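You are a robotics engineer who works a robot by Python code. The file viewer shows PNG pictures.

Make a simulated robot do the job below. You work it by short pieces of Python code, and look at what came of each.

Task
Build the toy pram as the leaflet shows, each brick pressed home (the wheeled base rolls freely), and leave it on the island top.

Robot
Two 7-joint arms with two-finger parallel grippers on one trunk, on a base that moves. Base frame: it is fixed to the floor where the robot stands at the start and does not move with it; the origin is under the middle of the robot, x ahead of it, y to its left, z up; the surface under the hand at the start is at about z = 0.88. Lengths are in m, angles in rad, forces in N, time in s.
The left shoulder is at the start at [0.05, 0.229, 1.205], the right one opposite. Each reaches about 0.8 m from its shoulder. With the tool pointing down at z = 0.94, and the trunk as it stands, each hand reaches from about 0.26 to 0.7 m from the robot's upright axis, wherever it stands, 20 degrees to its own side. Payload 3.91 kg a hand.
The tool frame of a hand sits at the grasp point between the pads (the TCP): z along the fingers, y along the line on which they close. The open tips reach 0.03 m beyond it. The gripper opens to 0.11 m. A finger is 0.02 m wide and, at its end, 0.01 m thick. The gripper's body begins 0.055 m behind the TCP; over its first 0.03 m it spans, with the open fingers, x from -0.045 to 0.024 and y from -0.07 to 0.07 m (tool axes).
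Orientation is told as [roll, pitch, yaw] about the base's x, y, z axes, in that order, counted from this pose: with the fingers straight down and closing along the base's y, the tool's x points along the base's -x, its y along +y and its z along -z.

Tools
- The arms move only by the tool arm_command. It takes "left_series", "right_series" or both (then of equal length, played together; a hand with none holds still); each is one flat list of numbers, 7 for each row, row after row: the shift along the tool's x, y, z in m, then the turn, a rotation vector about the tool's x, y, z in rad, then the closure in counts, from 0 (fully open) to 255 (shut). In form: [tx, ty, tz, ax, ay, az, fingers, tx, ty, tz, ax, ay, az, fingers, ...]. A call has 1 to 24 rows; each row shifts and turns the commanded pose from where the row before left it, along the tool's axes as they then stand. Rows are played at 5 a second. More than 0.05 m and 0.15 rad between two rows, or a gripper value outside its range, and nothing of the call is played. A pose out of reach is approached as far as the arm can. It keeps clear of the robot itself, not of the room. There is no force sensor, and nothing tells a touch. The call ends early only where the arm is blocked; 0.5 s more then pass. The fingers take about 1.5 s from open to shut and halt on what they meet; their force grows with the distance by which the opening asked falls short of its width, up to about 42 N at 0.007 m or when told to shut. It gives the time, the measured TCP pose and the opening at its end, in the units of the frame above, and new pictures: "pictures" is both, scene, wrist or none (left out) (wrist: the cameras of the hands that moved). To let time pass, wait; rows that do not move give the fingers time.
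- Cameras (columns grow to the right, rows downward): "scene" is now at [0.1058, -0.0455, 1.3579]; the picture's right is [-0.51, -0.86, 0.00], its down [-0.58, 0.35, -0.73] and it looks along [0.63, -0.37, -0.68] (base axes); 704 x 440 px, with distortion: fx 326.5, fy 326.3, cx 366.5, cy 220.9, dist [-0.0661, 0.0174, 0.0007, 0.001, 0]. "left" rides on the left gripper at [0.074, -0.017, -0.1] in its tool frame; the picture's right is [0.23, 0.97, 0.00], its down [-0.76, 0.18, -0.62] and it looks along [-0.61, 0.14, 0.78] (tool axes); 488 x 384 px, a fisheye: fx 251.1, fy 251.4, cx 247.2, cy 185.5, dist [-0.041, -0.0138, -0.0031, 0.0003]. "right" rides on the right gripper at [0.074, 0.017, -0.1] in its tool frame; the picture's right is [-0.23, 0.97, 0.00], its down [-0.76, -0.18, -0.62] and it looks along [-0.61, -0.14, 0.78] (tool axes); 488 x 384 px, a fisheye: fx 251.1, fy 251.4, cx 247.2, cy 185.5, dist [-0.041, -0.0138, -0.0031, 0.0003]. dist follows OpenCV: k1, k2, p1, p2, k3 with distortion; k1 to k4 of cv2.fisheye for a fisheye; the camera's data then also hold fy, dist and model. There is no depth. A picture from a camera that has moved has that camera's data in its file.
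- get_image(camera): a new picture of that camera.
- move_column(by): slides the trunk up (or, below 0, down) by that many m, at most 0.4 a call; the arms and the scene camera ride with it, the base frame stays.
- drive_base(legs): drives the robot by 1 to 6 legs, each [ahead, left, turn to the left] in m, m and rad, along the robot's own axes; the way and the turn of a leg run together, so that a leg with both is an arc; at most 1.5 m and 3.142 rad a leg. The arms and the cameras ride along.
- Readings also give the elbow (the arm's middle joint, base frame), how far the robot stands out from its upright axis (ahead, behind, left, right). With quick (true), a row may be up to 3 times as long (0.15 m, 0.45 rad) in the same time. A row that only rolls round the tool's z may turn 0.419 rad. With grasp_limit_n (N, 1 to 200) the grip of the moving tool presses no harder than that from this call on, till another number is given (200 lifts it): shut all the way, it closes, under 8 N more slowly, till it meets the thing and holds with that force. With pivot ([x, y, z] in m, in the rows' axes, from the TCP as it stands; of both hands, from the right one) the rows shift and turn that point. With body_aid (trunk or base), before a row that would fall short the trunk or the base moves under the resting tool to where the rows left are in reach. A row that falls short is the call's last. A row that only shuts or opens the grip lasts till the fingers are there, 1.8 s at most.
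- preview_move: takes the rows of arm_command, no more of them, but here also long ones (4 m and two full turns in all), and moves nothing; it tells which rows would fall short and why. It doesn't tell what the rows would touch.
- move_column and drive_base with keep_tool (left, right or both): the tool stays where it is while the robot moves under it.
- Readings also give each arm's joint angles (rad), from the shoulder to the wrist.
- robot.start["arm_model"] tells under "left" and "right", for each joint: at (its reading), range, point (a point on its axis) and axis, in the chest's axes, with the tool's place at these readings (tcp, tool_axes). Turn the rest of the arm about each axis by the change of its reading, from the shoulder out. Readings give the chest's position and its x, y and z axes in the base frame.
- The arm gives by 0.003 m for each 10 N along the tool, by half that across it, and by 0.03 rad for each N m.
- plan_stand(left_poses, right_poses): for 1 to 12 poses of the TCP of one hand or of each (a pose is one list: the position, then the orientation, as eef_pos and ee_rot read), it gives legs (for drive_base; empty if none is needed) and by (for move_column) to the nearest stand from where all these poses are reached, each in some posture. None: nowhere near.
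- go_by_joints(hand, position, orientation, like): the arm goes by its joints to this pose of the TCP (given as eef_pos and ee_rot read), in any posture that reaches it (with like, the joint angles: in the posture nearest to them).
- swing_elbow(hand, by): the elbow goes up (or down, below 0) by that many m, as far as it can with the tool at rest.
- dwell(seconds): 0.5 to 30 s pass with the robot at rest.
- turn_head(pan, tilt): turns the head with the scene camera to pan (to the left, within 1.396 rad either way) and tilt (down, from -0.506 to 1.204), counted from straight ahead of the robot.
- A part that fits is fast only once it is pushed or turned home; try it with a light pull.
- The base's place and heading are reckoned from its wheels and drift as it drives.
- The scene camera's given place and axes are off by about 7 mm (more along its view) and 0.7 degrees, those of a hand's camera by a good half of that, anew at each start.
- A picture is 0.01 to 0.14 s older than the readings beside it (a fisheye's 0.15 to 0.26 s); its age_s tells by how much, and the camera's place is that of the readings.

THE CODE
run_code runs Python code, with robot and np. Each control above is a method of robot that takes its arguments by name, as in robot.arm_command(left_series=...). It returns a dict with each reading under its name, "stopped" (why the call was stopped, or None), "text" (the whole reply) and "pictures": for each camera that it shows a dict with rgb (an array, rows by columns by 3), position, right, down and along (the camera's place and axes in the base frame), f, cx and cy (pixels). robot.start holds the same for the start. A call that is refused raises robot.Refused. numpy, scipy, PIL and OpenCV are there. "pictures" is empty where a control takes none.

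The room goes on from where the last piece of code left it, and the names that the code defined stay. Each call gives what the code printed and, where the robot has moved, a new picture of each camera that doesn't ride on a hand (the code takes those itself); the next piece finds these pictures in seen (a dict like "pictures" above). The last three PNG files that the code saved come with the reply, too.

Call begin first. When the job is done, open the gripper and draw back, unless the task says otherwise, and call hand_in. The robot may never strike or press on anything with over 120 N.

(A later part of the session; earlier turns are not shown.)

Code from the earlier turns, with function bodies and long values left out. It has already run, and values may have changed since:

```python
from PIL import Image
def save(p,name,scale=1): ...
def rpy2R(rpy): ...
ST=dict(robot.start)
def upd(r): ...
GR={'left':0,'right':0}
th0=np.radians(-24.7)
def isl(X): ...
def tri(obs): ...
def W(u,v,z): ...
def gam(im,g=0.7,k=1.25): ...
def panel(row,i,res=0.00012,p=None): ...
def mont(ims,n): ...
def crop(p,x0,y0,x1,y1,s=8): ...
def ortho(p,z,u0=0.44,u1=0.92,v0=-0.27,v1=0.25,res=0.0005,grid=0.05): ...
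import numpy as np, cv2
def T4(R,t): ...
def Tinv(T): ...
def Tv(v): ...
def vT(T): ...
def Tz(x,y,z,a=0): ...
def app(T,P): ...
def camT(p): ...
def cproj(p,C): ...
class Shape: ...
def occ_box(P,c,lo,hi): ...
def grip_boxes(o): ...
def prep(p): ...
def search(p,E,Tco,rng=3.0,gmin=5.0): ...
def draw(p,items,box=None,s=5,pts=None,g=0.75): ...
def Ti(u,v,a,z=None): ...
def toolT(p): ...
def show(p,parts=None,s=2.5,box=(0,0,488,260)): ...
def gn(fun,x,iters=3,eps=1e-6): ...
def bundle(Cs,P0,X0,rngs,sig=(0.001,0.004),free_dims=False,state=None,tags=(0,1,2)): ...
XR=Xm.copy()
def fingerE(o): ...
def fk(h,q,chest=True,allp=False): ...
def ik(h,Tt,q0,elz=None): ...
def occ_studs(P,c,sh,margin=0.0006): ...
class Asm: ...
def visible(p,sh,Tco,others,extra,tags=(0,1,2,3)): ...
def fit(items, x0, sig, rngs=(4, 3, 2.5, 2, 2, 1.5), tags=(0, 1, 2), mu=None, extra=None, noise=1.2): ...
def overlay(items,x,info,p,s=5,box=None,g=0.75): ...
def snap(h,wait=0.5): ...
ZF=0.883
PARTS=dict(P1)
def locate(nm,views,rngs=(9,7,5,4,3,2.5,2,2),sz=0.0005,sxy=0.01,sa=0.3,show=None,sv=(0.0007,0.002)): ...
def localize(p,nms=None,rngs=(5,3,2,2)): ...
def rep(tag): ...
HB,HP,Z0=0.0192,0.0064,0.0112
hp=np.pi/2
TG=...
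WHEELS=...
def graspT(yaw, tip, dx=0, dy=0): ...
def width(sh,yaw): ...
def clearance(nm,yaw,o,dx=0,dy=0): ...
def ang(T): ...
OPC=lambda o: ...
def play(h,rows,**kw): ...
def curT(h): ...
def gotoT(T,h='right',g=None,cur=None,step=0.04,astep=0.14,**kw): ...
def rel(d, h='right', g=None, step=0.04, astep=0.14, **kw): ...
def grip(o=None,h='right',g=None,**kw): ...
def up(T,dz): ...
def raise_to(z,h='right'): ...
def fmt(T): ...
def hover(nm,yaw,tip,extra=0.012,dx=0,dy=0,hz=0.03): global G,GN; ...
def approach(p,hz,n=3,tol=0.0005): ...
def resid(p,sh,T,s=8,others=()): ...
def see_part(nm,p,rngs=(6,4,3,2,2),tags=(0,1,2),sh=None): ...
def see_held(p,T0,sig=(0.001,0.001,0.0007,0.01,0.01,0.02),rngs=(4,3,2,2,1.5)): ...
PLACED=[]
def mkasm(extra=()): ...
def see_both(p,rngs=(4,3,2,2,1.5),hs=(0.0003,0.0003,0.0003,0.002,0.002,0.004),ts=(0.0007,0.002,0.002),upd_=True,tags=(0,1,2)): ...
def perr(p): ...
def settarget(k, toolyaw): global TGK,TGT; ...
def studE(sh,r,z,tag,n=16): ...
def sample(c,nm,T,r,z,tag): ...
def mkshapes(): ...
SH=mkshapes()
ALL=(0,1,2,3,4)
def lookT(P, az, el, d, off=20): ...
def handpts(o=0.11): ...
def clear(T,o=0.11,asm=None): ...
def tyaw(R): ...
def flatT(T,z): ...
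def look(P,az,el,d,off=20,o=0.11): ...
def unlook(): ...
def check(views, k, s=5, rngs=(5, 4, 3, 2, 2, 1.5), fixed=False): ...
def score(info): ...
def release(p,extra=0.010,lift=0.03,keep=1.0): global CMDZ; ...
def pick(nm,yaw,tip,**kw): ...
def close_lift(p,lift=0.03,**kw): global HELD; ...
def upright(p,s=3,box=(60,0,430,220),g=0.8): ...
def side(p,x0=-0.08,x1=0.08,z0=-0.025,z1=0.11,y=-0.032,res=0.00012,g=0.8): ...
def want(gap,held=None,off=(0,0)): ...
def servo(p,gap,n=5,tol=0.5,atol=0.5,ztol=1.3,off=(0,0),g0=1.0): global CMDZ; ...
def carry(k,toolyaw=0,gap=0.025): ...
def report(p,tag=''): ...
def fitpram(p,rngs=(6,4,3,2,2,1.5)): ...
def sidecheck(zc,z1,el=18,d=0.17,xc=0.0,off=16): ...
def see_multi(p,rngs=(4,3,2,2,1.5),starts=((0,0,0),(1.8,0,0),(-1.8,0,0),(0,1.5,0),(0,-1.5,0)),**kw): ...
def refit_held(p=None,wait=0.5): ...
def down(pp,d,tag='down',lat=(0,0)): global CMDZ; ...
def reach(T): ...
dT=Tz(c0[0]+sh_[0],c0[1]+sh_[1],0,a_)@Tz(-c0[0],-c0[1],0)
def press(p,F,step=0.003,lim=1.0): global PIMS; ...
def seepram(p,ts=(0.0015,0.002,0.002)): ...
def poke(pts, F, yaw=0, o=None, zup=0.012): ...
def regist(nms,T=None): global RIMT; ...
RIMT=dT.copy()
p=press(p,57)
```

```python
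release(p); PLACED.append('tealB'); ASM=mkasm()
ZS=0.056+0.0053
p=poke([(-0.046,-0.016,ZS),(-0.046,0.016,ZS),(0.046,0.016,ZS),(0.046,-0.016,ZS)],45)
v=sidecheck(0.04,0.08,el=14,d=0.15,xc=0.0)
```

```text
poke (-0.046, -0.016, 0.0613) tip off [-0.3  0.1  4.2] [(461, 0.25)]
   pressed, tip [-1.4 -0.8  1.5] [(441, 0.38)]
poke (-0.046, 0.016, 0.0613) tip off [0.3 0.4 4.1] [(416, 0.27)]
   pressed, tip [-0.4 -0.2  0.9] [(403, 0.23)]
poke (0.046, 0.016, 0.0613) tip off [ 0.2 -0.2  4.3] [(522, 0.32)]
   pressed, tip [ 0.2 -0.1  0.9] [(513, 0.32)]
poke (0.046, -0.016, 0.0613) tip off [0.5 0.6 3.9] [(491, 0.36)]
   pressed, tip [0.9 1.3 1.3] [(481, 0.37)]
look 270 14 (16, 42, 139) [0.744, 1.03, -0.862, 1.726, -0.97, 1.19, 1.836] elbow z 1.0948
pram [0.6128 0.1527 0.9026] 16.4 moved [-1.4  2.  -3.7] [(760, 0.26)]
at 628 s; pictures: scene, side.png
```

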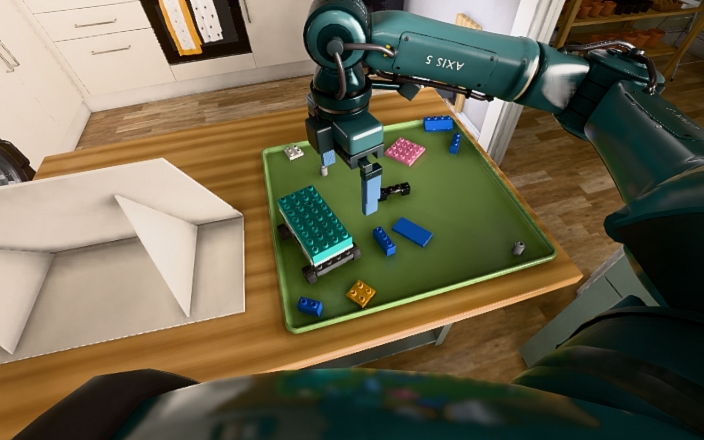

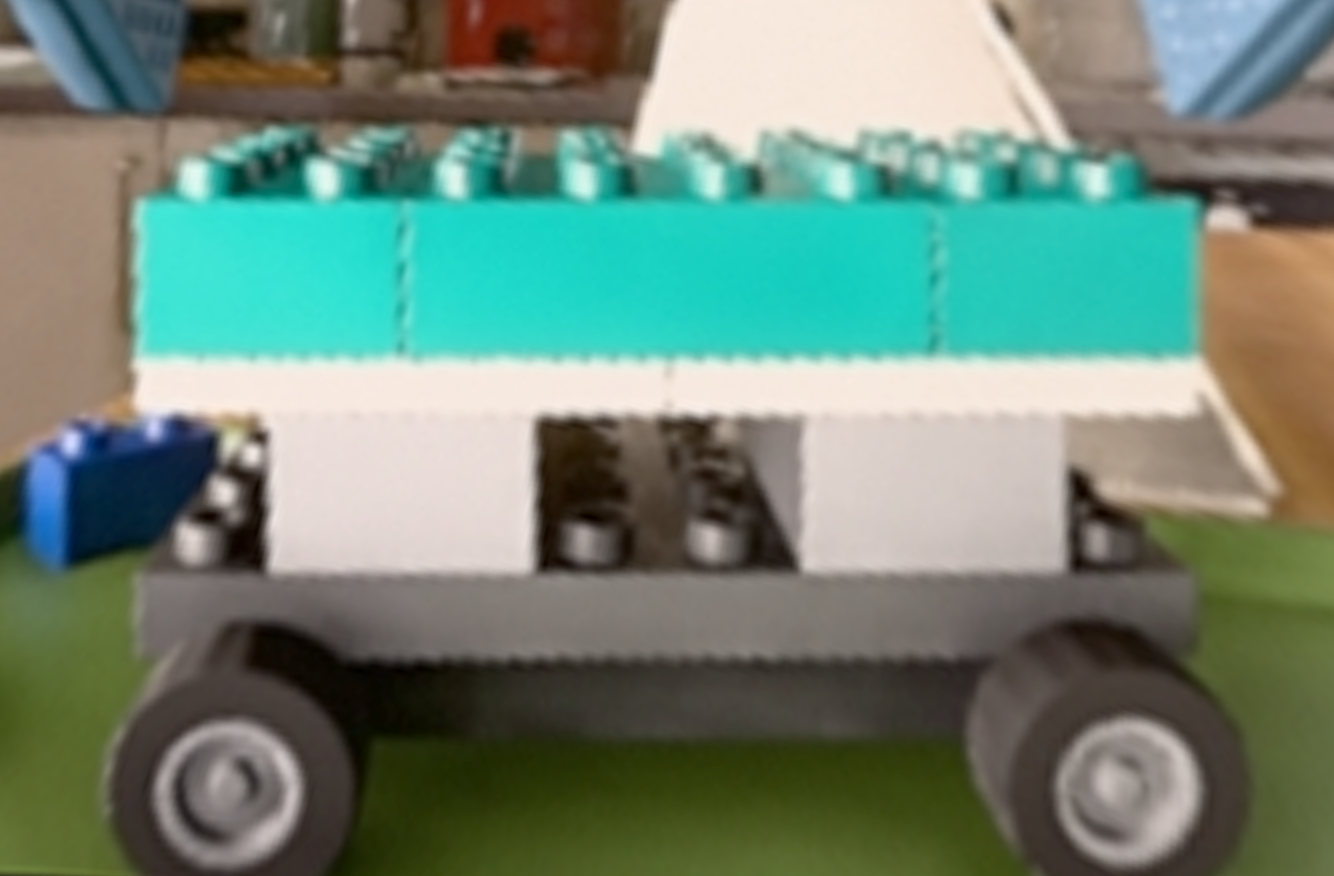

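```python
ZT=1.03
p=pick('pink',np.pi,0.0007); p=approach(p,0.0,n=2,tol=0.0007); p=close_lift(p)
p=carry('pink',np.pi); p=servo(p,0.0075)
Image.fromarray(p['ov'](4,(110,0,430,250))).save('a.png')
```

```text
part shift [ 1.5228  1.2308 -0.8161  0.5325 -0.0334  0.3926] [(470, 0.24)] open 0.0758 to grasp mm [ 2.18  2.65 28.81]  deg [-0.    0.22  0.02] q [1.265, 0.815, -1.285, 1.126, -1.787, 1.538, -0.175]
 left mm [ 0.53 -0.01  0.49]  deg [-0.22 -0.24  0.08] [(445, 0.18)]
 left mm [ 0.02 -2.    0.44]  deg [0.06 0.19 0.17] [(451, 0.21)]
 left mm [-0.76 -0.14  0.36]  deg [-0.11  0.23  0.16] [(447, 0.22)]
opening 0.0627
held: shift [-0.26 -0.23  0.15  0.14  1.99 -0.37] [(396, 0.23)] 
 vs nominal mm [-0.96  0.18  0.22]  deg [-0.1   0.12  0.02] open 0.0627
yaw off wish 0.0
refit held [ 0.04 -0.23  0.02  0.09  0.23  0.69] [(404, 0.25)] mm [-0.92  0.41  0.2 ]  deg [-0.09  0.11 -0.02] 0.0627
carry err mm [ 0.64  1.37 23.43] deg [-0.09  0.02  0.01] [(345, 0.37), (404, 0.25)] pram d [ 0.3 -2.2  1.8 -0.8] held d [-0. -0.  0.]
[1.351, 0.634, -1.318, 1.948, -1.691, 1.747, 1.199]
servo err mm [0.7  0.52 7.41] deg [ 0.37 -0.34 -0.06] [(387, 0.38), (395, 0.26)] pram d [ 0.5  0.8 -0.3  1.3] held d [ 0. -0.  0.]
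servo err mm [ 0.09 -0.71  8.54] deg [ 0.02 -0.05  0.2 ] [(380, 0.42), (397, 0.25)] pram d [ 0.4  1.1 -4.5  0.9] held d [ 0. -0.  0.]
servo err mm [ 0.3  -0.47  7.58] deg [ 0.04 -0.14  0.22] [(380, 0.4), (395, 0.25)] pram d [-0.2 -0.2  0.2  2. ] held d [0. 0. 0.]
at 648 s; pictures: scene, a.png
```

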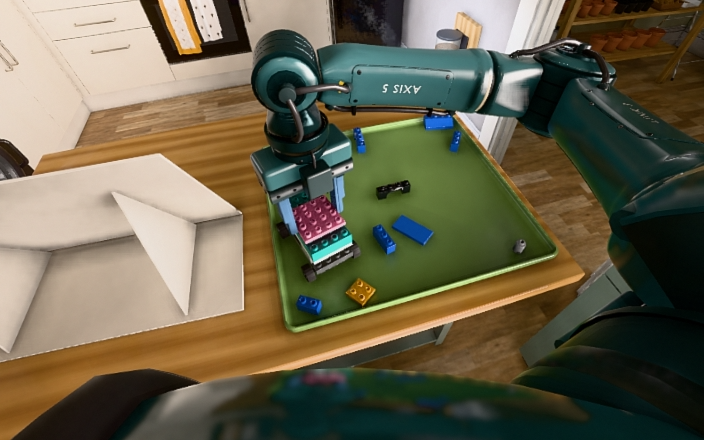

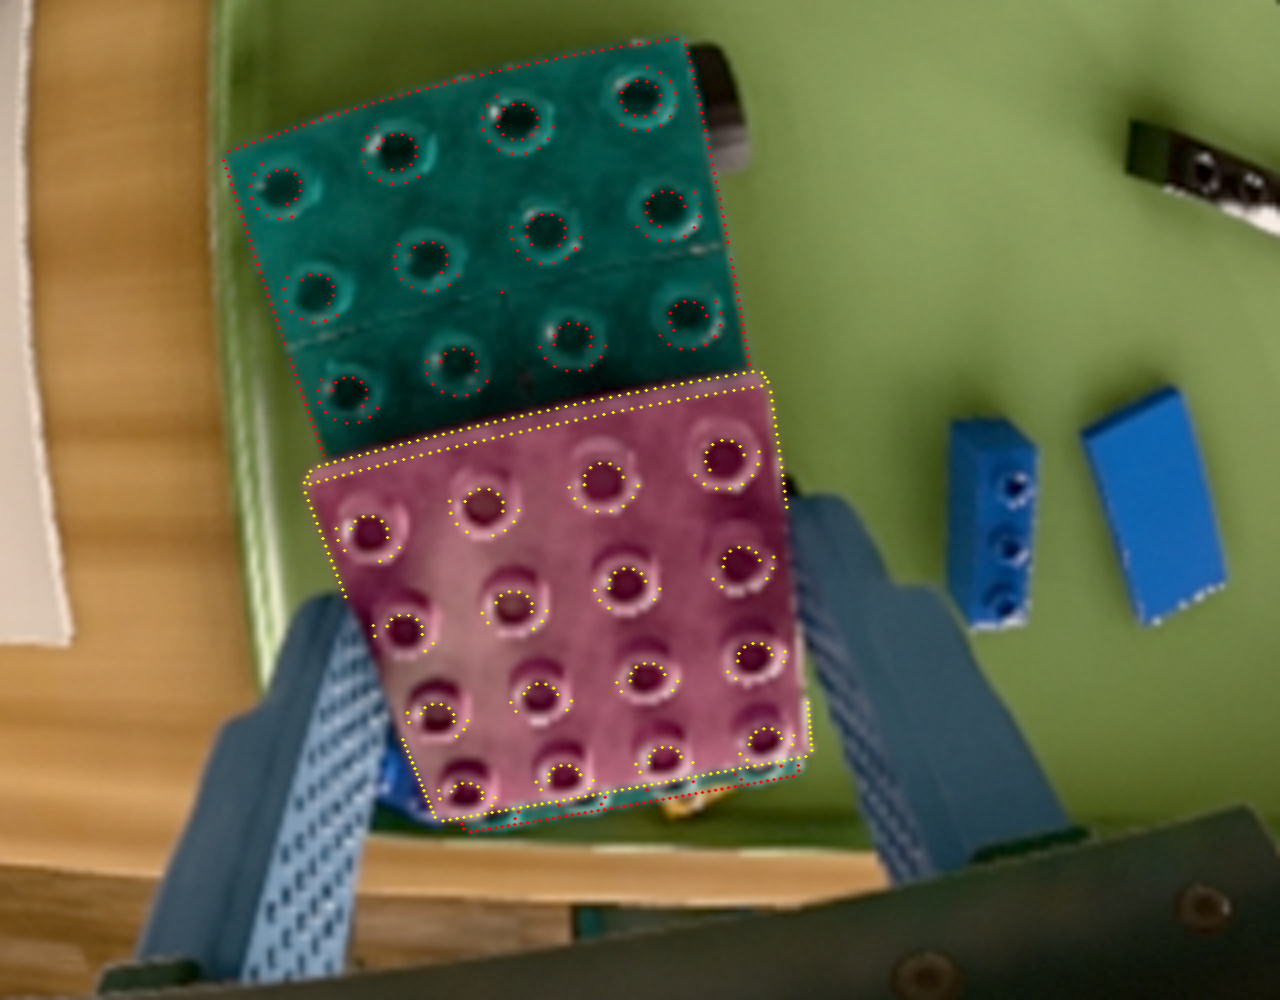

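```python
p=press(p,65)
Image.fromarray(p['ov'](4,(110,0,430,250))).save('a.png')
```

```text
down cmd 2.5 F~13 z 995.5 err [-0.3  -0.15  6.32] [-0.01  0.04  0.08] [(376, 0.41), (391, 0.26)] held [-0.8  0.5 30.8]
down cmd -0.5 F~22 z 995.5 err [-0.33 -0.16  6.17] [-0.05  0.16  0.16] [(363, 0.37), (392, 0.26)] held [-0.8  0.5 30.8]
down cmd -3.5 F~32 z 995.5 err [-0.31 -0.18  6.15] [-0.08  0.22  0.21] [(365, 0.39), (387, 0.25)] held [-0.8  0.5 30.8]
down cmd -6.5 F~42 z 995.3 err [-0.25 -0.16  6.21] [-0.1   0.24  0.25] [(370, 0.38), (386, 0.28)] held [-0.7  0.5 30.6]
down cmd -9.5 F~49 z 994.6 err [-0.08 -0.06  5.22] [-0.1  -0.76  0.21] [(391, 0.41), (388, 0.25)] held [-0.7  0.5 30.4]
down cmd -12.5 F~59 z 994.2 err [-0.13  0.41  5.07] [-0.13 -0.8  -0.09] [(398, 0.36), (391, 0.26)] held [-0.6  0.5 30.3]
down cmd -15.5 F~74 z 996.3 err [-0.04 -0.19  6.68] [-0.02 -0.99  0.14] [(380, 0.39), (388, 0.29)] held [-0.5  0.5 30. ]
down cmd -18.5 F~74 z 994.1 err [-0.42  0.31  3.58] [-0.01 -1.42 -0.06] [(407, 0.41), (384, 0.43)] held [-1.   0.4 30. ]
down cmd -19.5 F~74 z 992.0 err [-0.69  0.32  2.66] [-0.01 -1.54  0.06] [(427, 0.38), (373, 0.43)] held [-1.2  0.4 29.7]
at 658 s; pictures: scene, a.png
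```

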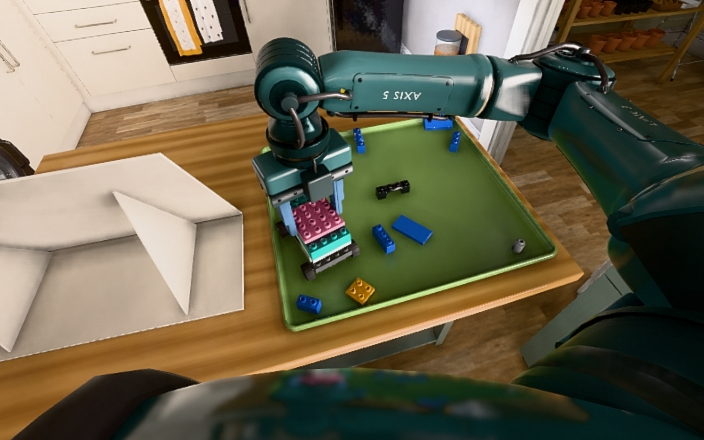

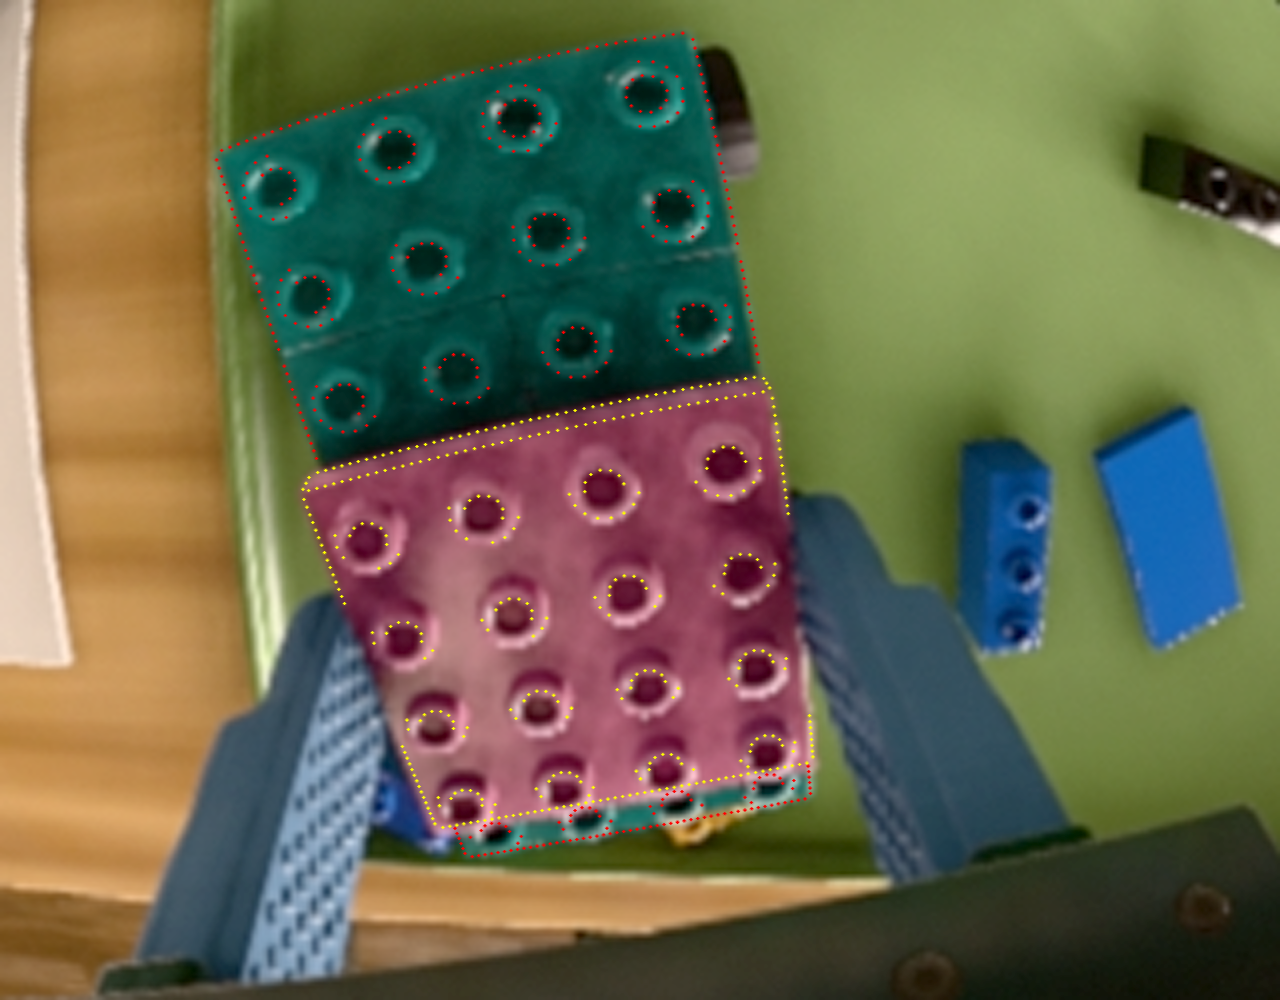

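```python
release(p); PLACED.append('pink'); ASM=mkasm()
v=sidecheck(0.05,0.09,el=14,d=0.15,xc=-0.005)
```

```text
look 270 14 (17, 50, 130) [0.801, 1.045, -0.922, 1.773, -0.958, 1.14, 1.873] elbow z 1.0976
pram [0.6129 0.1538 0.9026] 16.6 moved [-3.4  1.9  4.1] [(749, 0.27)]
at 672 s; pictures: scene, side.png
```

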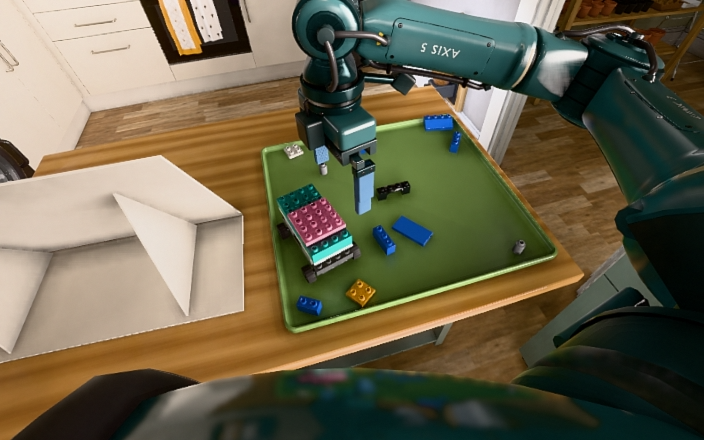

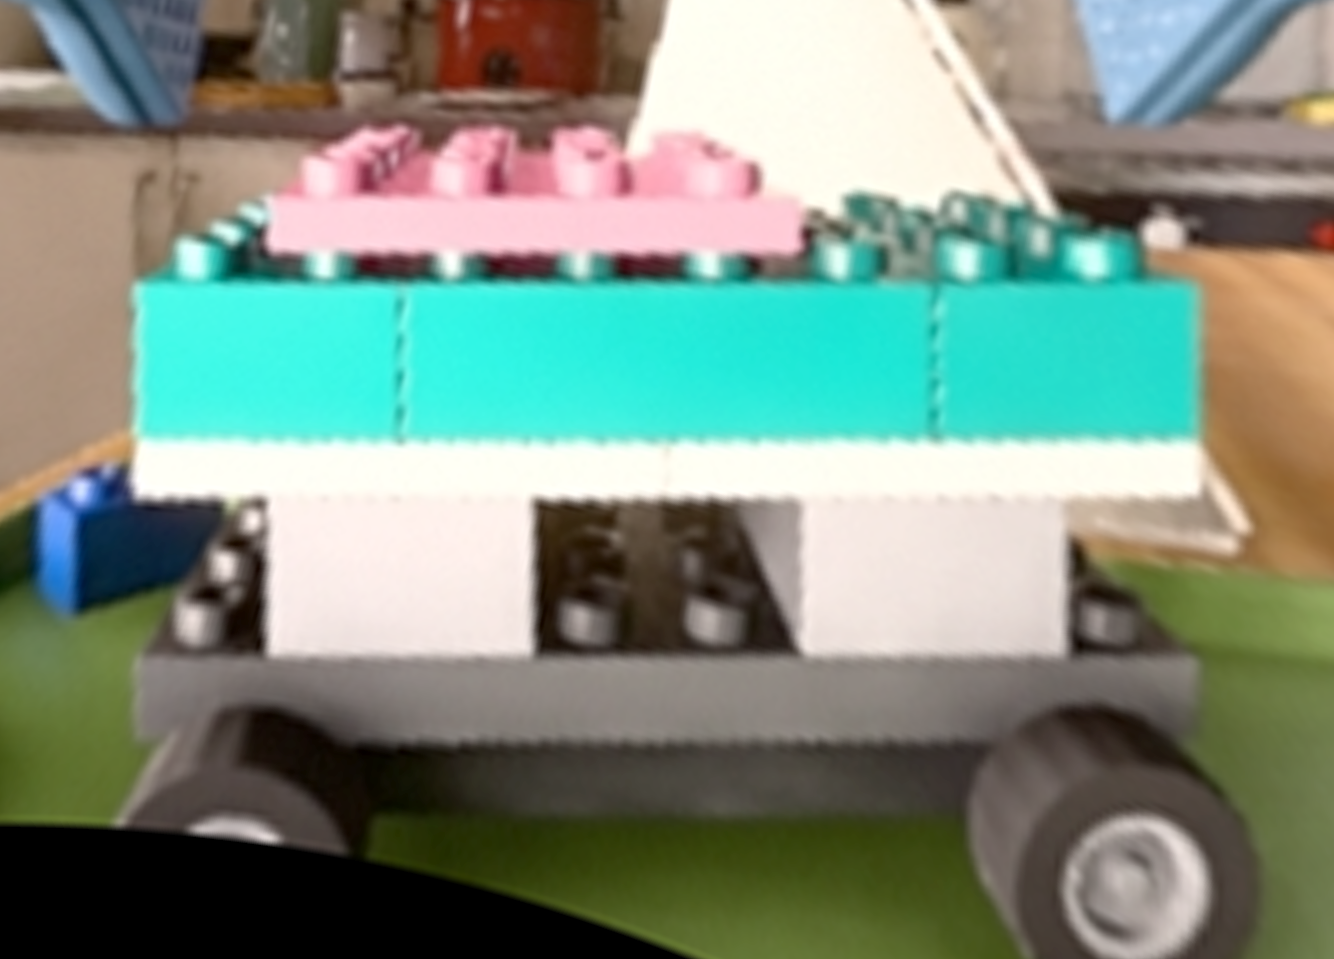

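```python
def asm_without(k,dz=0.009):
    s,T=TG[k]; sh=SH[s]; Q=app(T,np.array([[-sh.a,-sh.b,0],[sh.a,sh.b,sh.h+dz]]))
    return Asm([(SH['base'],np.eye(4))]+[(SH[TG[j][0]],TG[j][1]) for j in PLACED if j!=k],WHEELS+[(Q.min(0)-[.001,.001,0],Q.max(0)+[.001,.001,0])])
def poke_steps(x,y,z,Fs,yaw=0,zup=0.014,o=None,stop=None):
    g=255 if o is None else OPC(o)
    f=lambda h:PARTS['base'][1]@graspT(yaw,z+h,x,y)
    T=f(zup)
    if np.linalg.norm(curT('right')[:2,3]-T[:2,3])>0.06 or abs(tyaw(T[:3,:3])-tyaw(curT('right')[:3,:3]))>0.2 or GR['right']!=g:
        raise_to(ZT); T[2,3]=max(ZT,T[2,3]); r=gotoT(T,g=g); grip(g=g)
        if r.get('bad'): return
    gotoT(f(zup),step=0.02); p=snap('right'); t=seepram(p)
    rel(Tinv(p['toolf'])@f(0.007),step=0.008); p=snap('right'); t=seepram(p); print('poke',(x,y,z),'tip off',((t-[x,y,z])*1000).round(1),p['info']['q'],'z %.1f'%(p['tool'][2,3]*1000))
    cmd=t[2]-z; ims=[crop(p,150,40,350,220,3)]
    for F in Fs:
        d=cmd+F*0.0003; r=rel([0,0,d],step=0.002); cmd-=d; p=snap('right'); t2=seepram(p); ims.append(crop(p,150,40,350,220,3))
        print('   cmd %.1f F~%.0f tip'%(cmd*1000,(t2[2]-z-cmd)/0.0003),((t2-[x,y,z])*1000).round(1),p['info']['q'],'z %.1f'%(p['tool'][2,3]*1000))
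        if r.get('bad') or (stop is not None and t2[2]-z<stop): break
    rel([0,0,cmd],step=0.003); rel([0,0,-zup],step=0.006)
    return ims
ASM=asm_without('pink')
ims=poke_steps(-0.016,0,ZS+HP,[10,30,45,55,62,69],yaw=np.pi,stop=0.0018)
Image.fromarray(mont(ims,3)).save('a.png')
```

```text
poke (-0.016, 0, 0.0677) tip off [0.4 0.8 7.6] [(317, 0.35)] z 1008.6
   cmd -3.0 F~24 tip [0.6 0.7 4.1] [(324, 0.33)] z 1004.4
   cmd -9.0 F~43 tip [0.6 0.6 4. ] [(330, 0.34)] z 1004.8
   cmd -13.5 F~58 tip [0.5 0.6 3.8] [(335, 0.35)] z 1005.8
   cmd -16.5 F~60 tip [0.5 0.7 1.4] [(336, 0.41)] z 1002.9
at 686 s; pictures: scene, a.png
```

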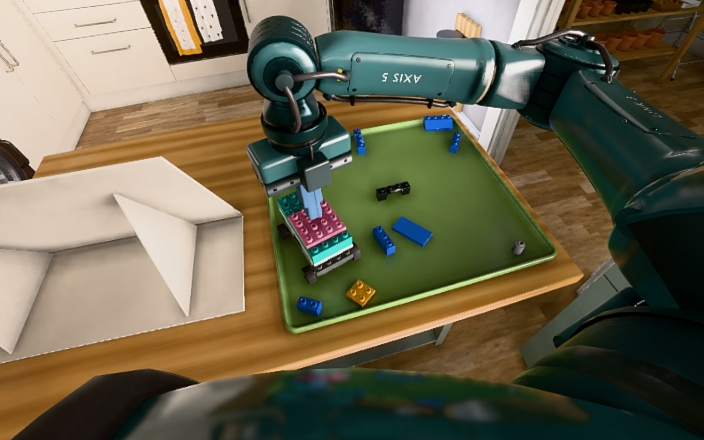

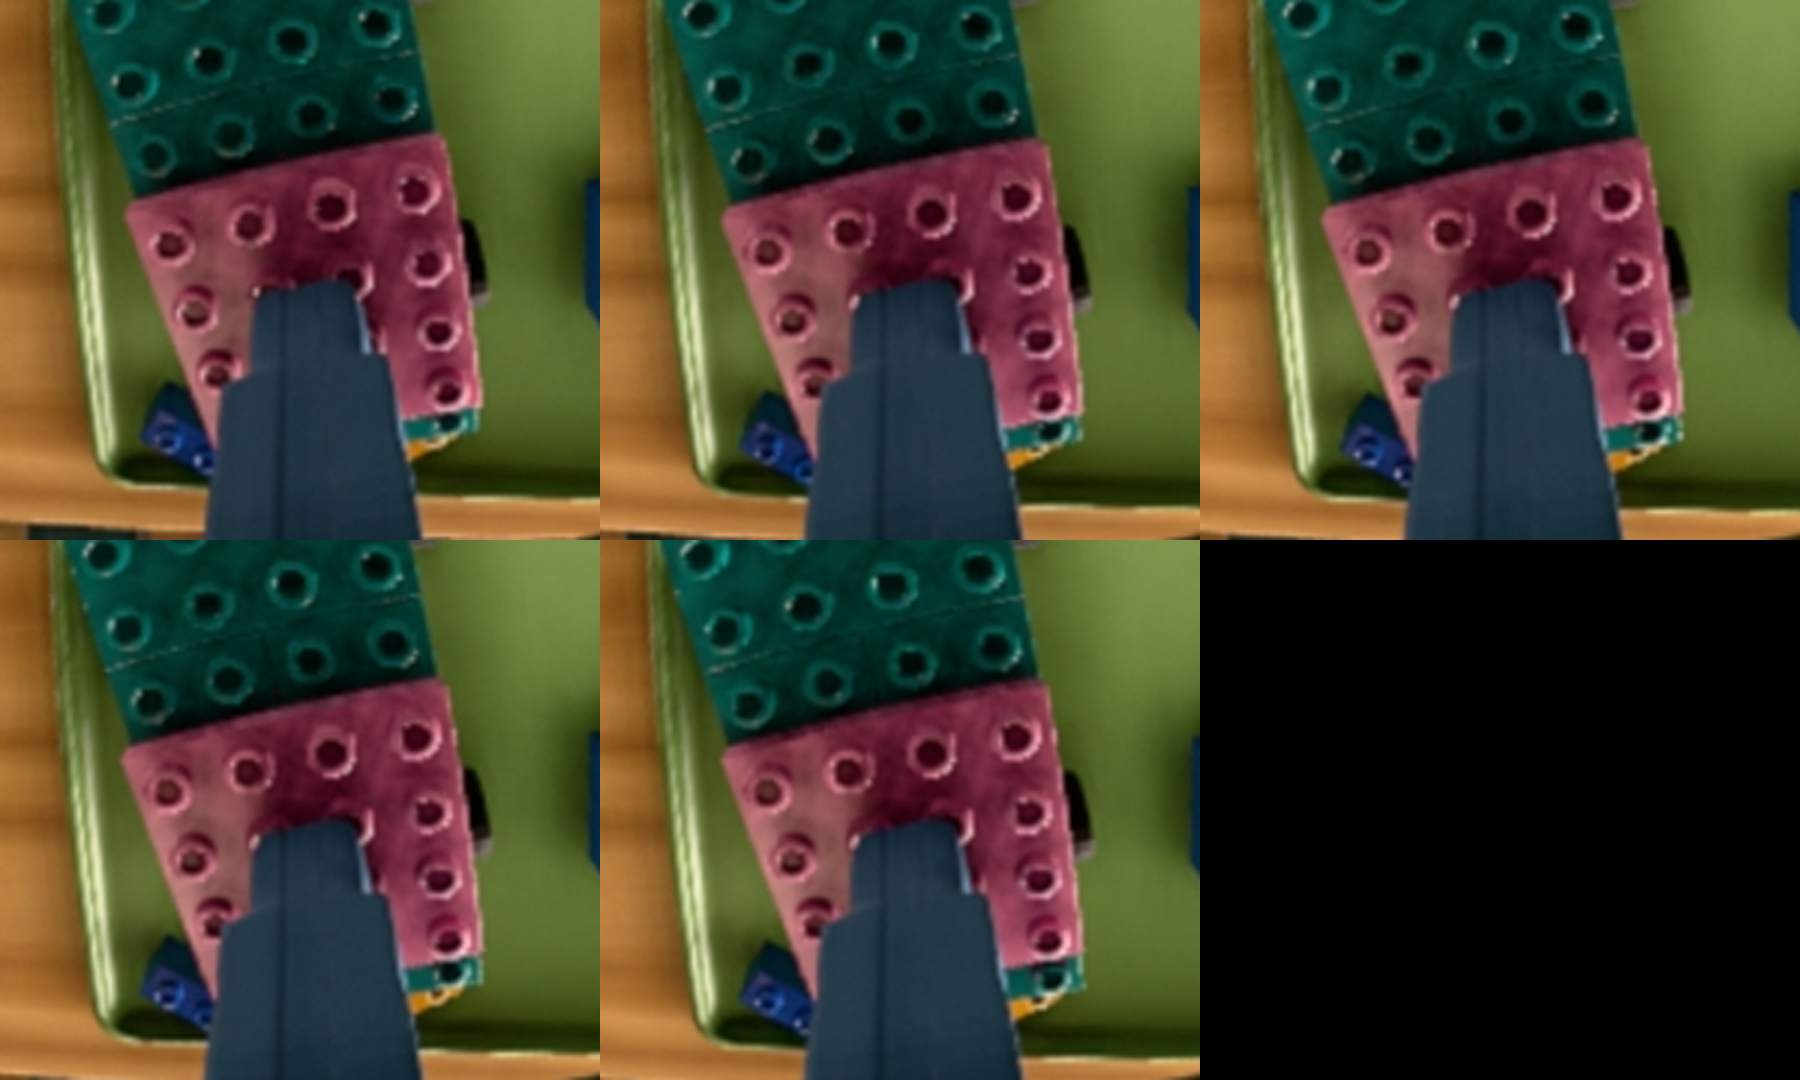

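```python
ASM=mkasm()
p=poke([(0.0,-0.016,ZS+HP),(0.0,0.016,ZS+HP),(-0.032,0.016,ZS+HP),(-0.032,-0.016,ZS+HP)],52,yaw=np.pi)
v=sidecheck(0.05,0.09,el=14,d=0.15,xc=-0.005)
```

```text
poke (0.0, -0.016, 0.0677) tip off [ 0.6 -0.   4.4] [(651, 0.32)]
   pressed, tip [-0.1  0.5  0.1] [(616, 0.3)]
poke (0.0, 0.016, 0.0677) tip off [ 0.4 -0.   4.3] [(739, 0.32)]
   pressed, tip [0.3 0.2 0. ] [(736, 0.34)]
poke (-0.032, 0.016, 0.0677) tip off [-0.1  0.1  5.2] [(551, 0.31)]
   pressed, tip [-0.   0.2  0.3] [(545, 0.32)]
poke (-0.032, -0.016, 0.0677) tip off [-0.4  0.6  3.7] [(552, 0.29)]
   pressed, tip [-1.   1.1  0.1] [(545, 0.28)]
look 270 14 (17, 50, 131) [0.792, 1.054, -0.92, 1.778, -0.951, 1.134, 1.866] elbow z 1.1007
pram [0.611  0.1533 0.9026] 16.4 moved [-3.5  2.   2.2] [(848, 0.28)]
at 727 s; pictures: scene, side.png
```

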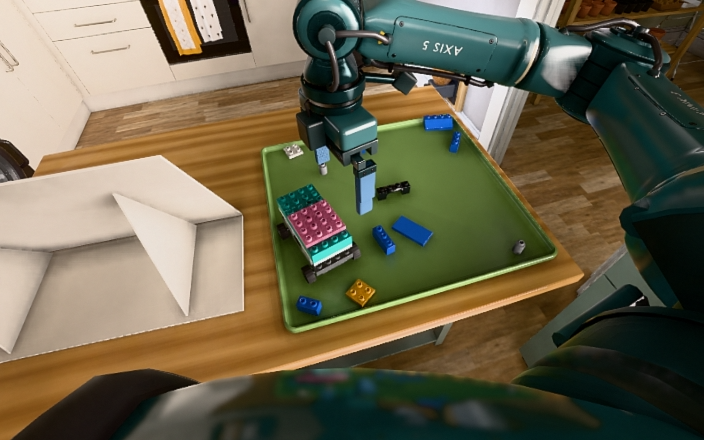

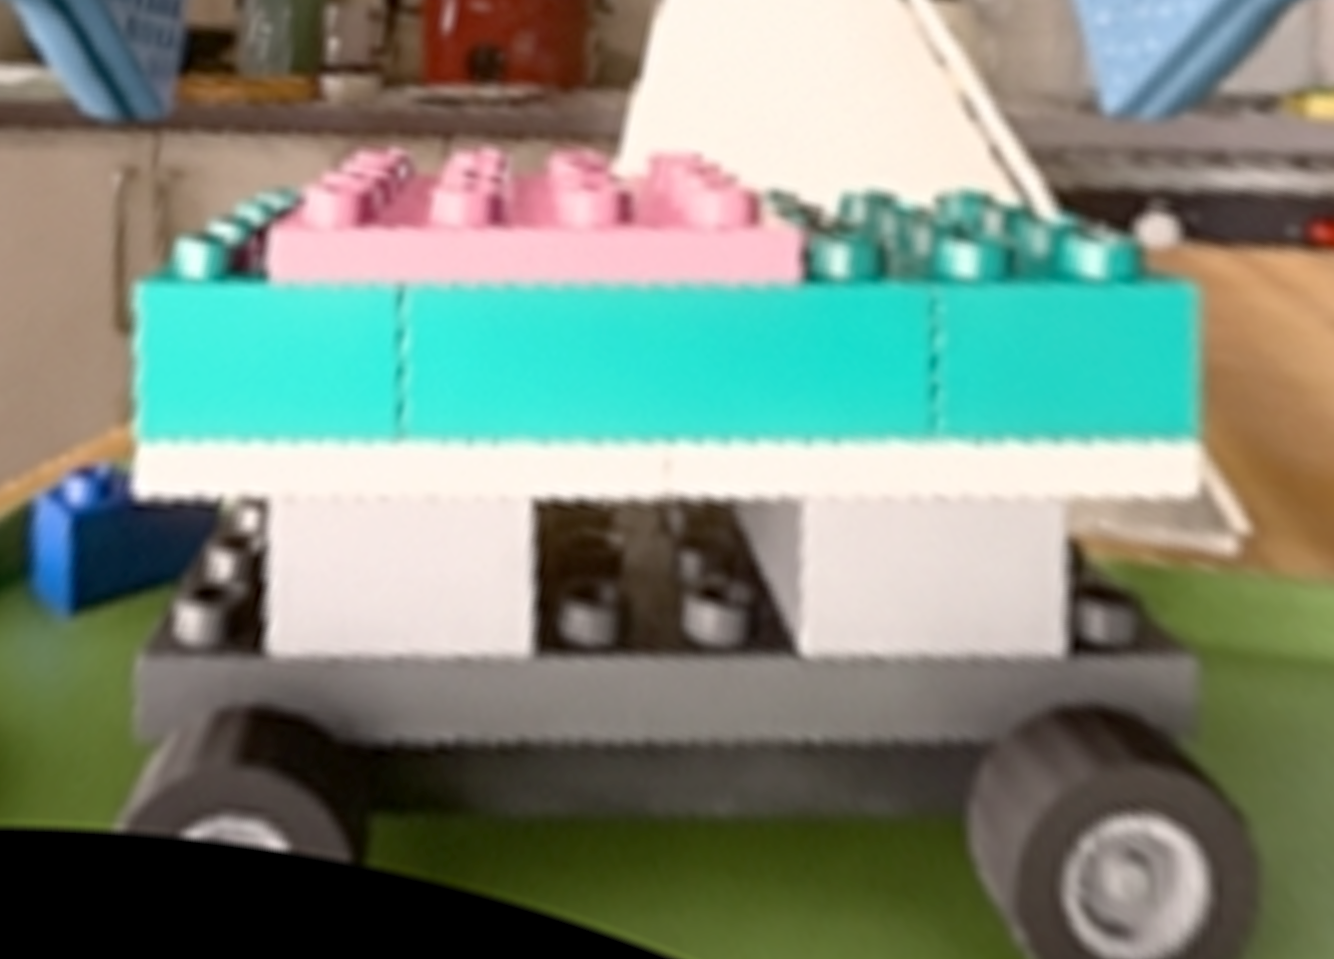

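```python
raise_to(1.05); gotoT(T4(rpy2R([0,0,th0-1.6]),W(0.60,0.0,1.05)))
r=upd(robot.drive_base(legs=[[0.06,0,0]])); print(isl([*ST['robot x, y, heading'][:2],0]))
regist(['tile','b13a','black','barch','b13b'],T4(rpy2R([0,0,th0]),W(0.65,0.0,1.05)))
print(reach(PARTS['white22'][1]@graspT(0,0.002)),reach(PARTS['white22'][1]@graspT(np.pi,0.002)),reach(up(PARTS['white22'][1]@graspT(np.pi,0.002),0.11)))
```

```text
[[0.2322 0.1944 0.    ]]
regist [-0.2888  1.4282 -1.3106] 0.0009597707701369379 [(156, 0.23), (169, 0.33), (209, 0.47), (62, 0.36), (0, -1)]
(array([ 1.37,  0.29, -1.51,  0.83, -1.71,  1.44, -2.71]), np.float64(0.0)) (array([ 1.37,  0.29, -1.51,  0.82, -1.71,  1.44,  0.43]), np.float64(0.0)) (array([ 1.54,  0.33, -1.46,  0.9 , -1.66,  1.63,  0.47]), np.float64(0.0))
at 737 s; pictures: scene
```

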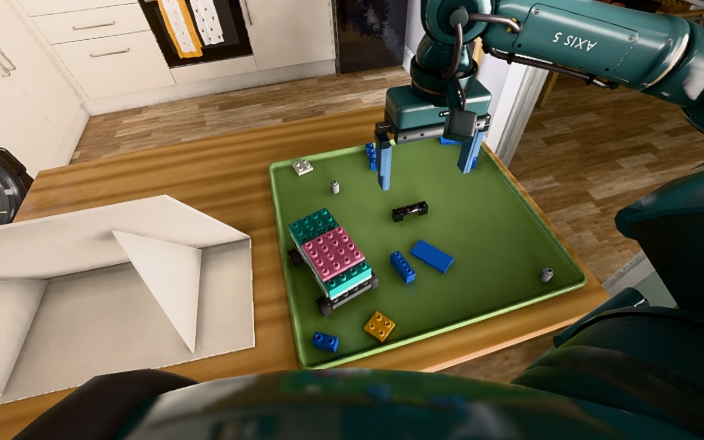

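```python
def topview(nm,yaw=np.pi,back=0.052,z=0.975,span=0.045,o=0.11):
    T=PARTS[nm][1]@graspT(yaw,z-ZF-0.03)@Tz(-back,0,0); raise_to(ZT); gotoT(up(T,max(0,ZT-z)),g=OPC(o)); gotoT(T); p=snap('right'); x,info=see_part(nm,p); print(nm,x*1000,info['q'],isl(PARTS[nm][1][:3,3]),ang(PARTS[nm][1]))
    Tc=p['toolf']@XR; p['position']=Tc[:3,3]; p['right'],p['down'],p['along']=Tc[:3,:3].T
    return p
def planview(p,nm,zs,grasps=(),span=0.05,res=0.00015):
    c=isl(PARTS[nm][1][:3,3])[0]; out=[]
    for z in zs:
        im=gam(ortho(p,z,c[0]-span,c[0]+span,c[1]-span,c[1]+span,res,grid=0.02),0.8,1.0).copy()
        def poly(P,col):
            Q=isl(P); cv2.polylines(im,[np.int32(np.c_[(c[1]+span-Q[:,1])/res,(c[0]+span-Q[:,0])/res])],True,col,1,cv2.LINE_AA)
        sh=SH[PARTS[nm][0]]; poly(app(PARTS[nm][1],np.array([[sh.a,sh.b,0],[-sh.a,sh.b,0],[-sh.a,-sh.b,0],[sh.a,-sh.b,0]])),(255,0,0))
        for (yaw,o,dx,dy) in grasps:
            T=PARTS[nm][1]@graspT(yaw,0,dx,dy)
            for sg in(-1,1): poly(app(T,np.array([[.01,sg*o/2,0],[.01,sg*(o/2+.0103),0],[-.01,sg*(o/2+.0103),0],[-.01,sg*o/2,0]])),(255,255,0))
        out.append(im)
    return mont(out,len(out))
p=topview('white22'); Image.fromarray(planview(p,'white22',[ZF,0.9],[(np.pi,0.039,-0.002,0)])).save('a.png'); save(p,'b.png',2.5)
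```

```text
white22 [ 1.3466 -1.015  -6.6119  0.6798 -0.0294 -0.351 ] [(180, 0.28)] [[0.8685 0.1575 0.883 ]] 17.071552986021516
at 744 s; pictures: scene, a.png, b.png
```

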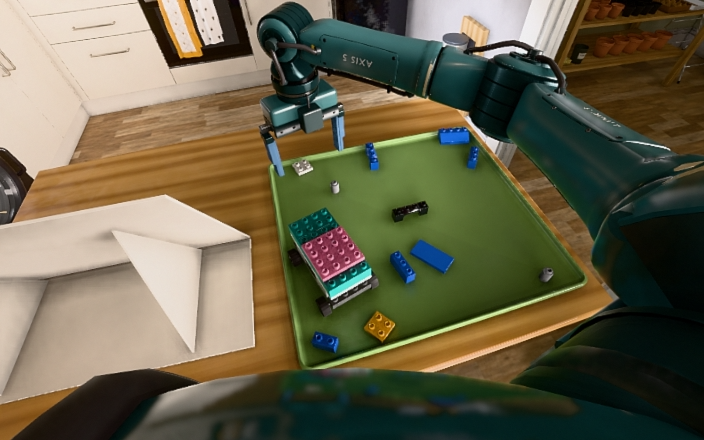

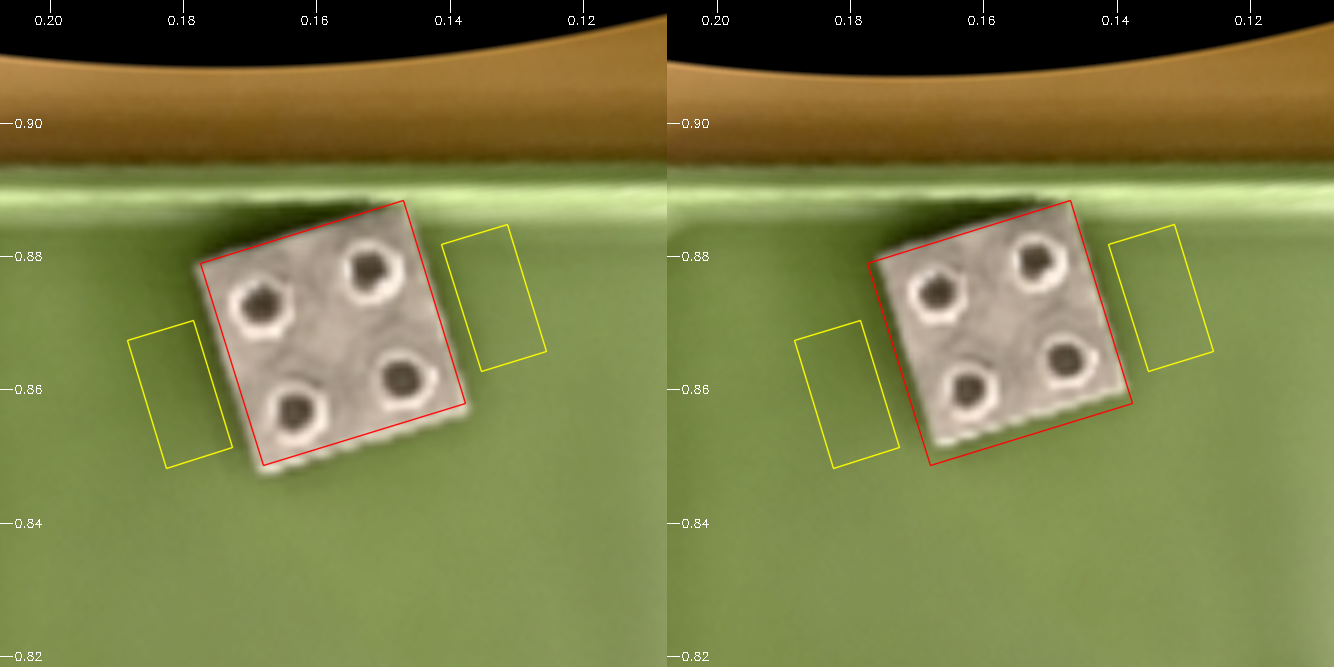

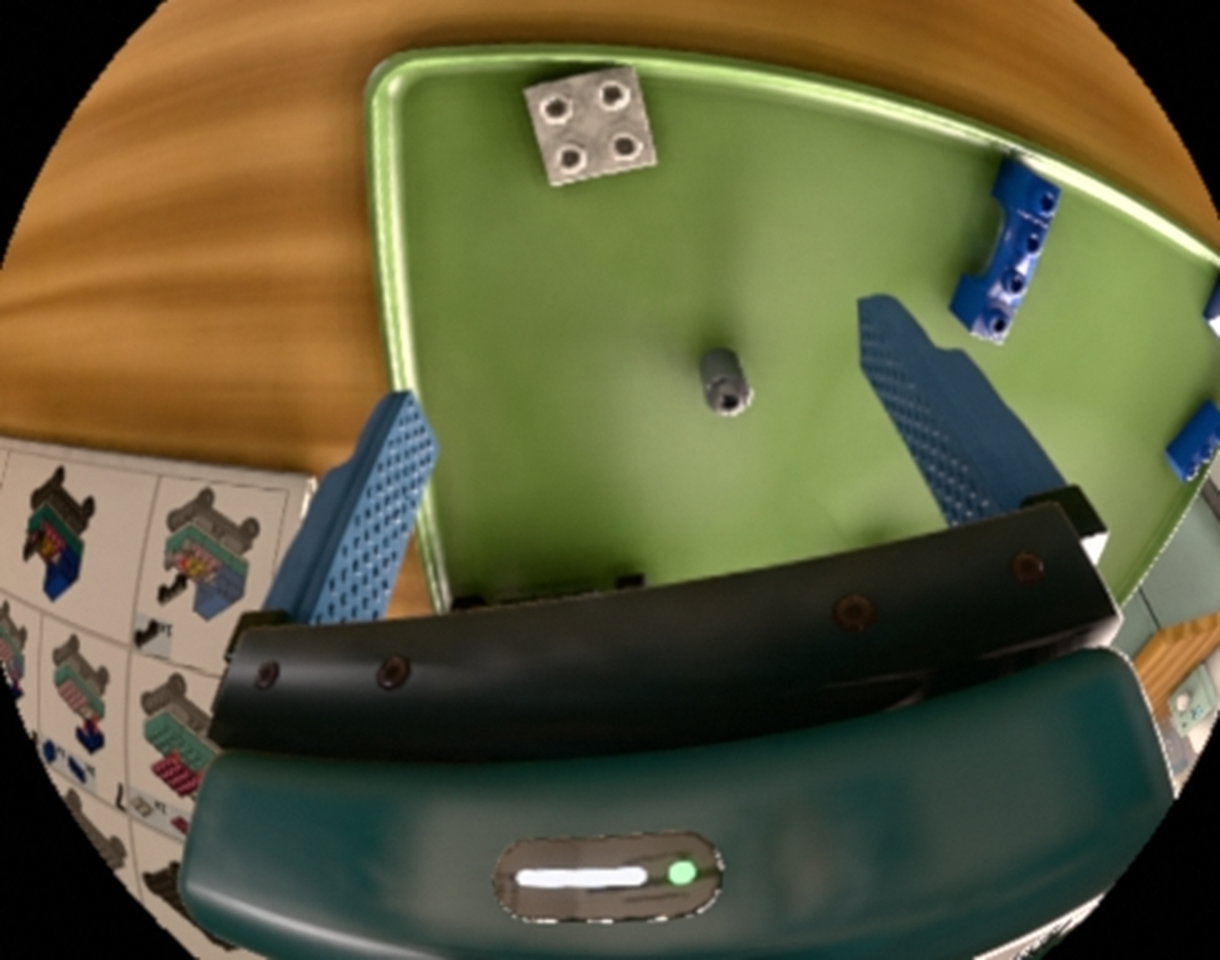

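```python
p=hover('white22',np.pi,0.0014,extra=0.008,dx=-0.004); p=approach(p,0.02,n=2,tol=0.0008); p=approach(p,0.0,n=2,tol=0.0007)
i1=p['ov'](4,(160,40,360,220)); p=close_lift(p); Image.fromarray(mont([i1,p['ov'](4,(160,40,360,220))],2)).save('a.png')
```

```text
part shift [ 0.0446 -0.2869 -7.0259  0.5699 -0.0084  0.017 ] [(179, 0.28)] open 0.0394 to grasp mm [ 0.54  2.98 31.2 ]  deg [-0.06 -0.12  0.35] q [1.333, 0.302, -1.299, 0.885, -1.873, 1.576, 0.457]
 left mm [ 0.14 -1.56  0.5 ]  deg [-0.01 -0.16  0.29] [(176, 0.35)]
 left mm [ 0.52  2.33 -0.03]  deg [-0.33  0.45 -2.42] [(113, 1.03)]
 left mm [-1.14  0.6   1.15]  deg [-0.12 -0.04  1.6 ] [(108, 0.48)]
 left mm [-0.2   0.93  0.65]  deg [ 0.06 -0.43 -0.2 ] [(110, 0.51)]
opening 0.0305
held: shift [ 0.12 -0.28  0.25  0.08  0.25 -0.  ] [(133, 0.27)] 
 vs nominal mm [-0.07  0.31  0.41]  deg [ 0.06 -0.44  0.  ] open 0.0306
at 754 s; pictures: scene, a.png
```

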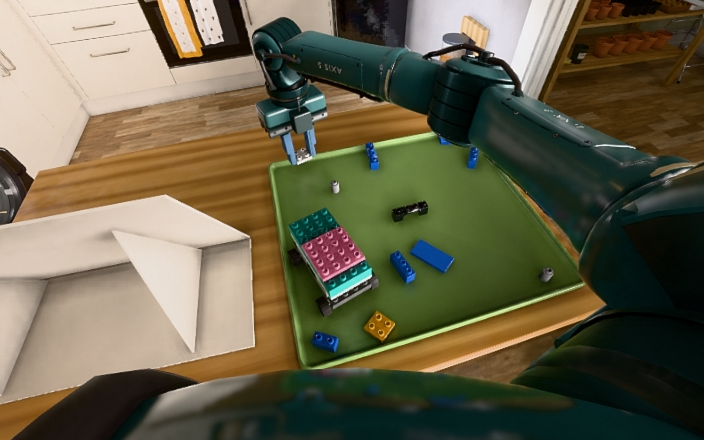

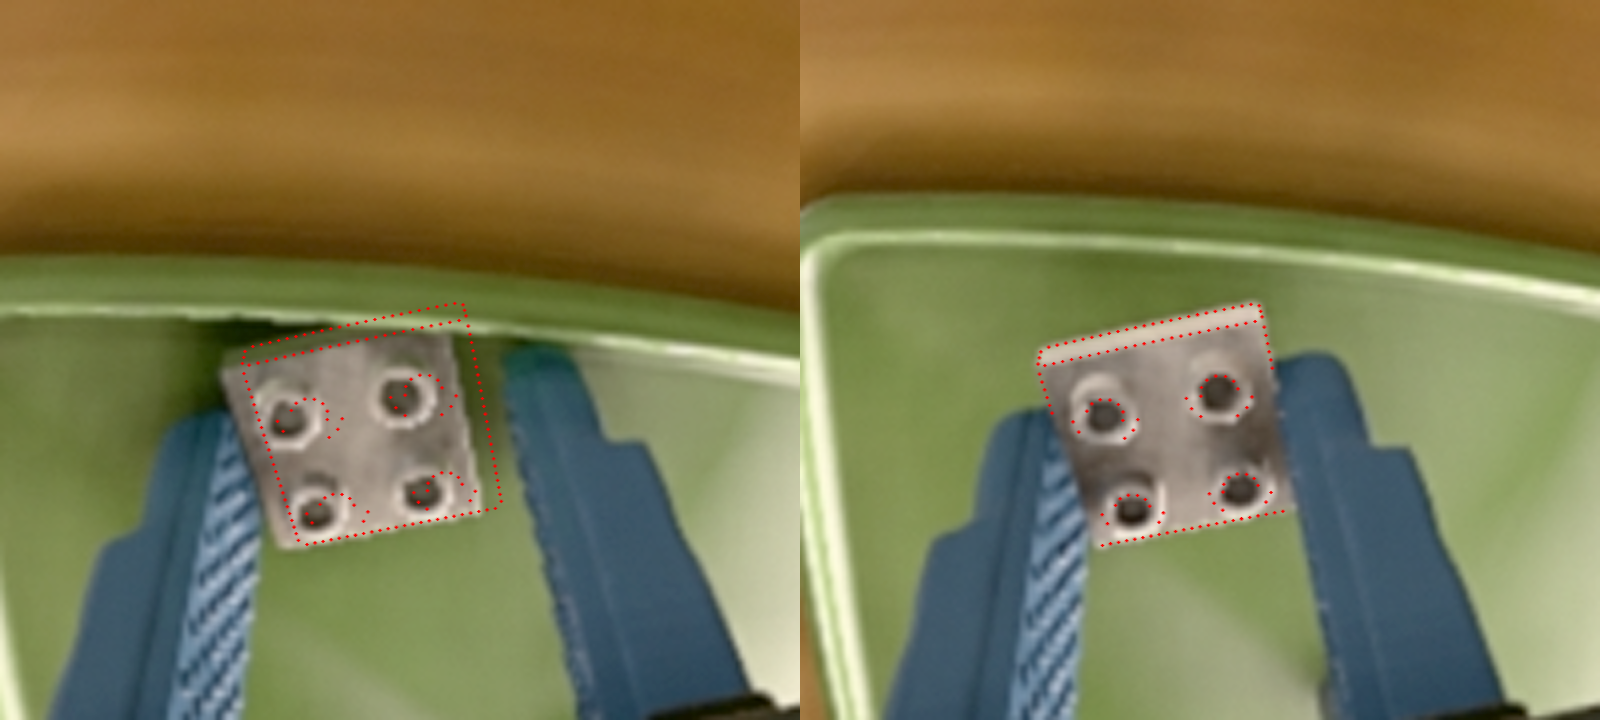

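```python
_see_part=see_part
def see_part(nm,p,rngs=(6,4,3,2,2),tags=ALL,sh=None):
    B=PARTS[nm][1].copy(); best=None
    for s in ((0,0),(2,0),(-2,0),(0,2),(0,-2),(0,4),(0,-4),(4,0),(-4,0)):
        PARTS[nm][1]=B@Tz(s[0]/1000,s[1]/1000,0); q=dict(p); x,info=_see_part(nm,q,rngs,tags,sh); sc=score(info)
        if best is None or sc>best[0]*1.01: best=(sc,q,PARTS[nm][1].copy(),x.copy(),info)
    sc,q,T,x,info=best; p.update(q); PARTS[nm][1]=T; x[:3]=vT(Tinv(B)@T)[[0,1,5]]; return x,info
p=carry('white22',0,gap=0.025); p=servo(p,0.013,off=(1.0,0),tol=0.6,n=4); p=servo(p,0.0062,off=(0.5,0),n=4,g0=0.6)
Image.fromarray(p['ov'](4,(110,0,430,250))).save('a.png')
```

```text
yaw off wish 0.0
refit held [ 0.5   0.18  0.6   0.01 -0.12  0.06] [(132, 0.41)] mm [ 0.44  0.13 -0.19]  deg [ 0.06 -0.43 -0.  ] 0.0306
carry err mm [ 0.98  2.44 24.63] deg [ 0.04  0.06 -0.1 ] [(583, 0.4), (133, 0.43)] pram d [ 1.1 -3.2  0.8  1.8] held d [-0.  0.  0.]
[1.386, 0.63, -1.358, 1.979, -1.66, 1.726, -1.899]
servo err mm [ 0.13 -0.28 12.99] deg [ 0.    0.05 -0.19] [(592, 0.28), (132, 0.45)] pram d [-1.1  0.  -0.3  1.5] held d [-0. -0.  0.]
servo err mm [ 0.2  -0.28 13.03] deg [ 0.01  0.06 -0.17] [(589, 0.28), (132, 0.46)] pram d [-0.1  0.  -0.4  1.5] held d [ 0. -0.  0.]
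servo err mm [ 0.78  0.5  12.08] deg [-0.04  0.06  0.3 ] [(577, 0.28), (130, 0.49)] pram d [-0.7 -0.3  2.6  1. ] held d [-0.  -0.   0.1]
servo err mm [ 0.41 -0.19  6.42] deg [ 0.   -0.03  0.27] [(545, 0.31), (129, 0.43)] pram d [0.4 0.7 1.4 0.5] held d [-0.1 -0.   0. ]
at 766 s; pictures: scene, a.png
```

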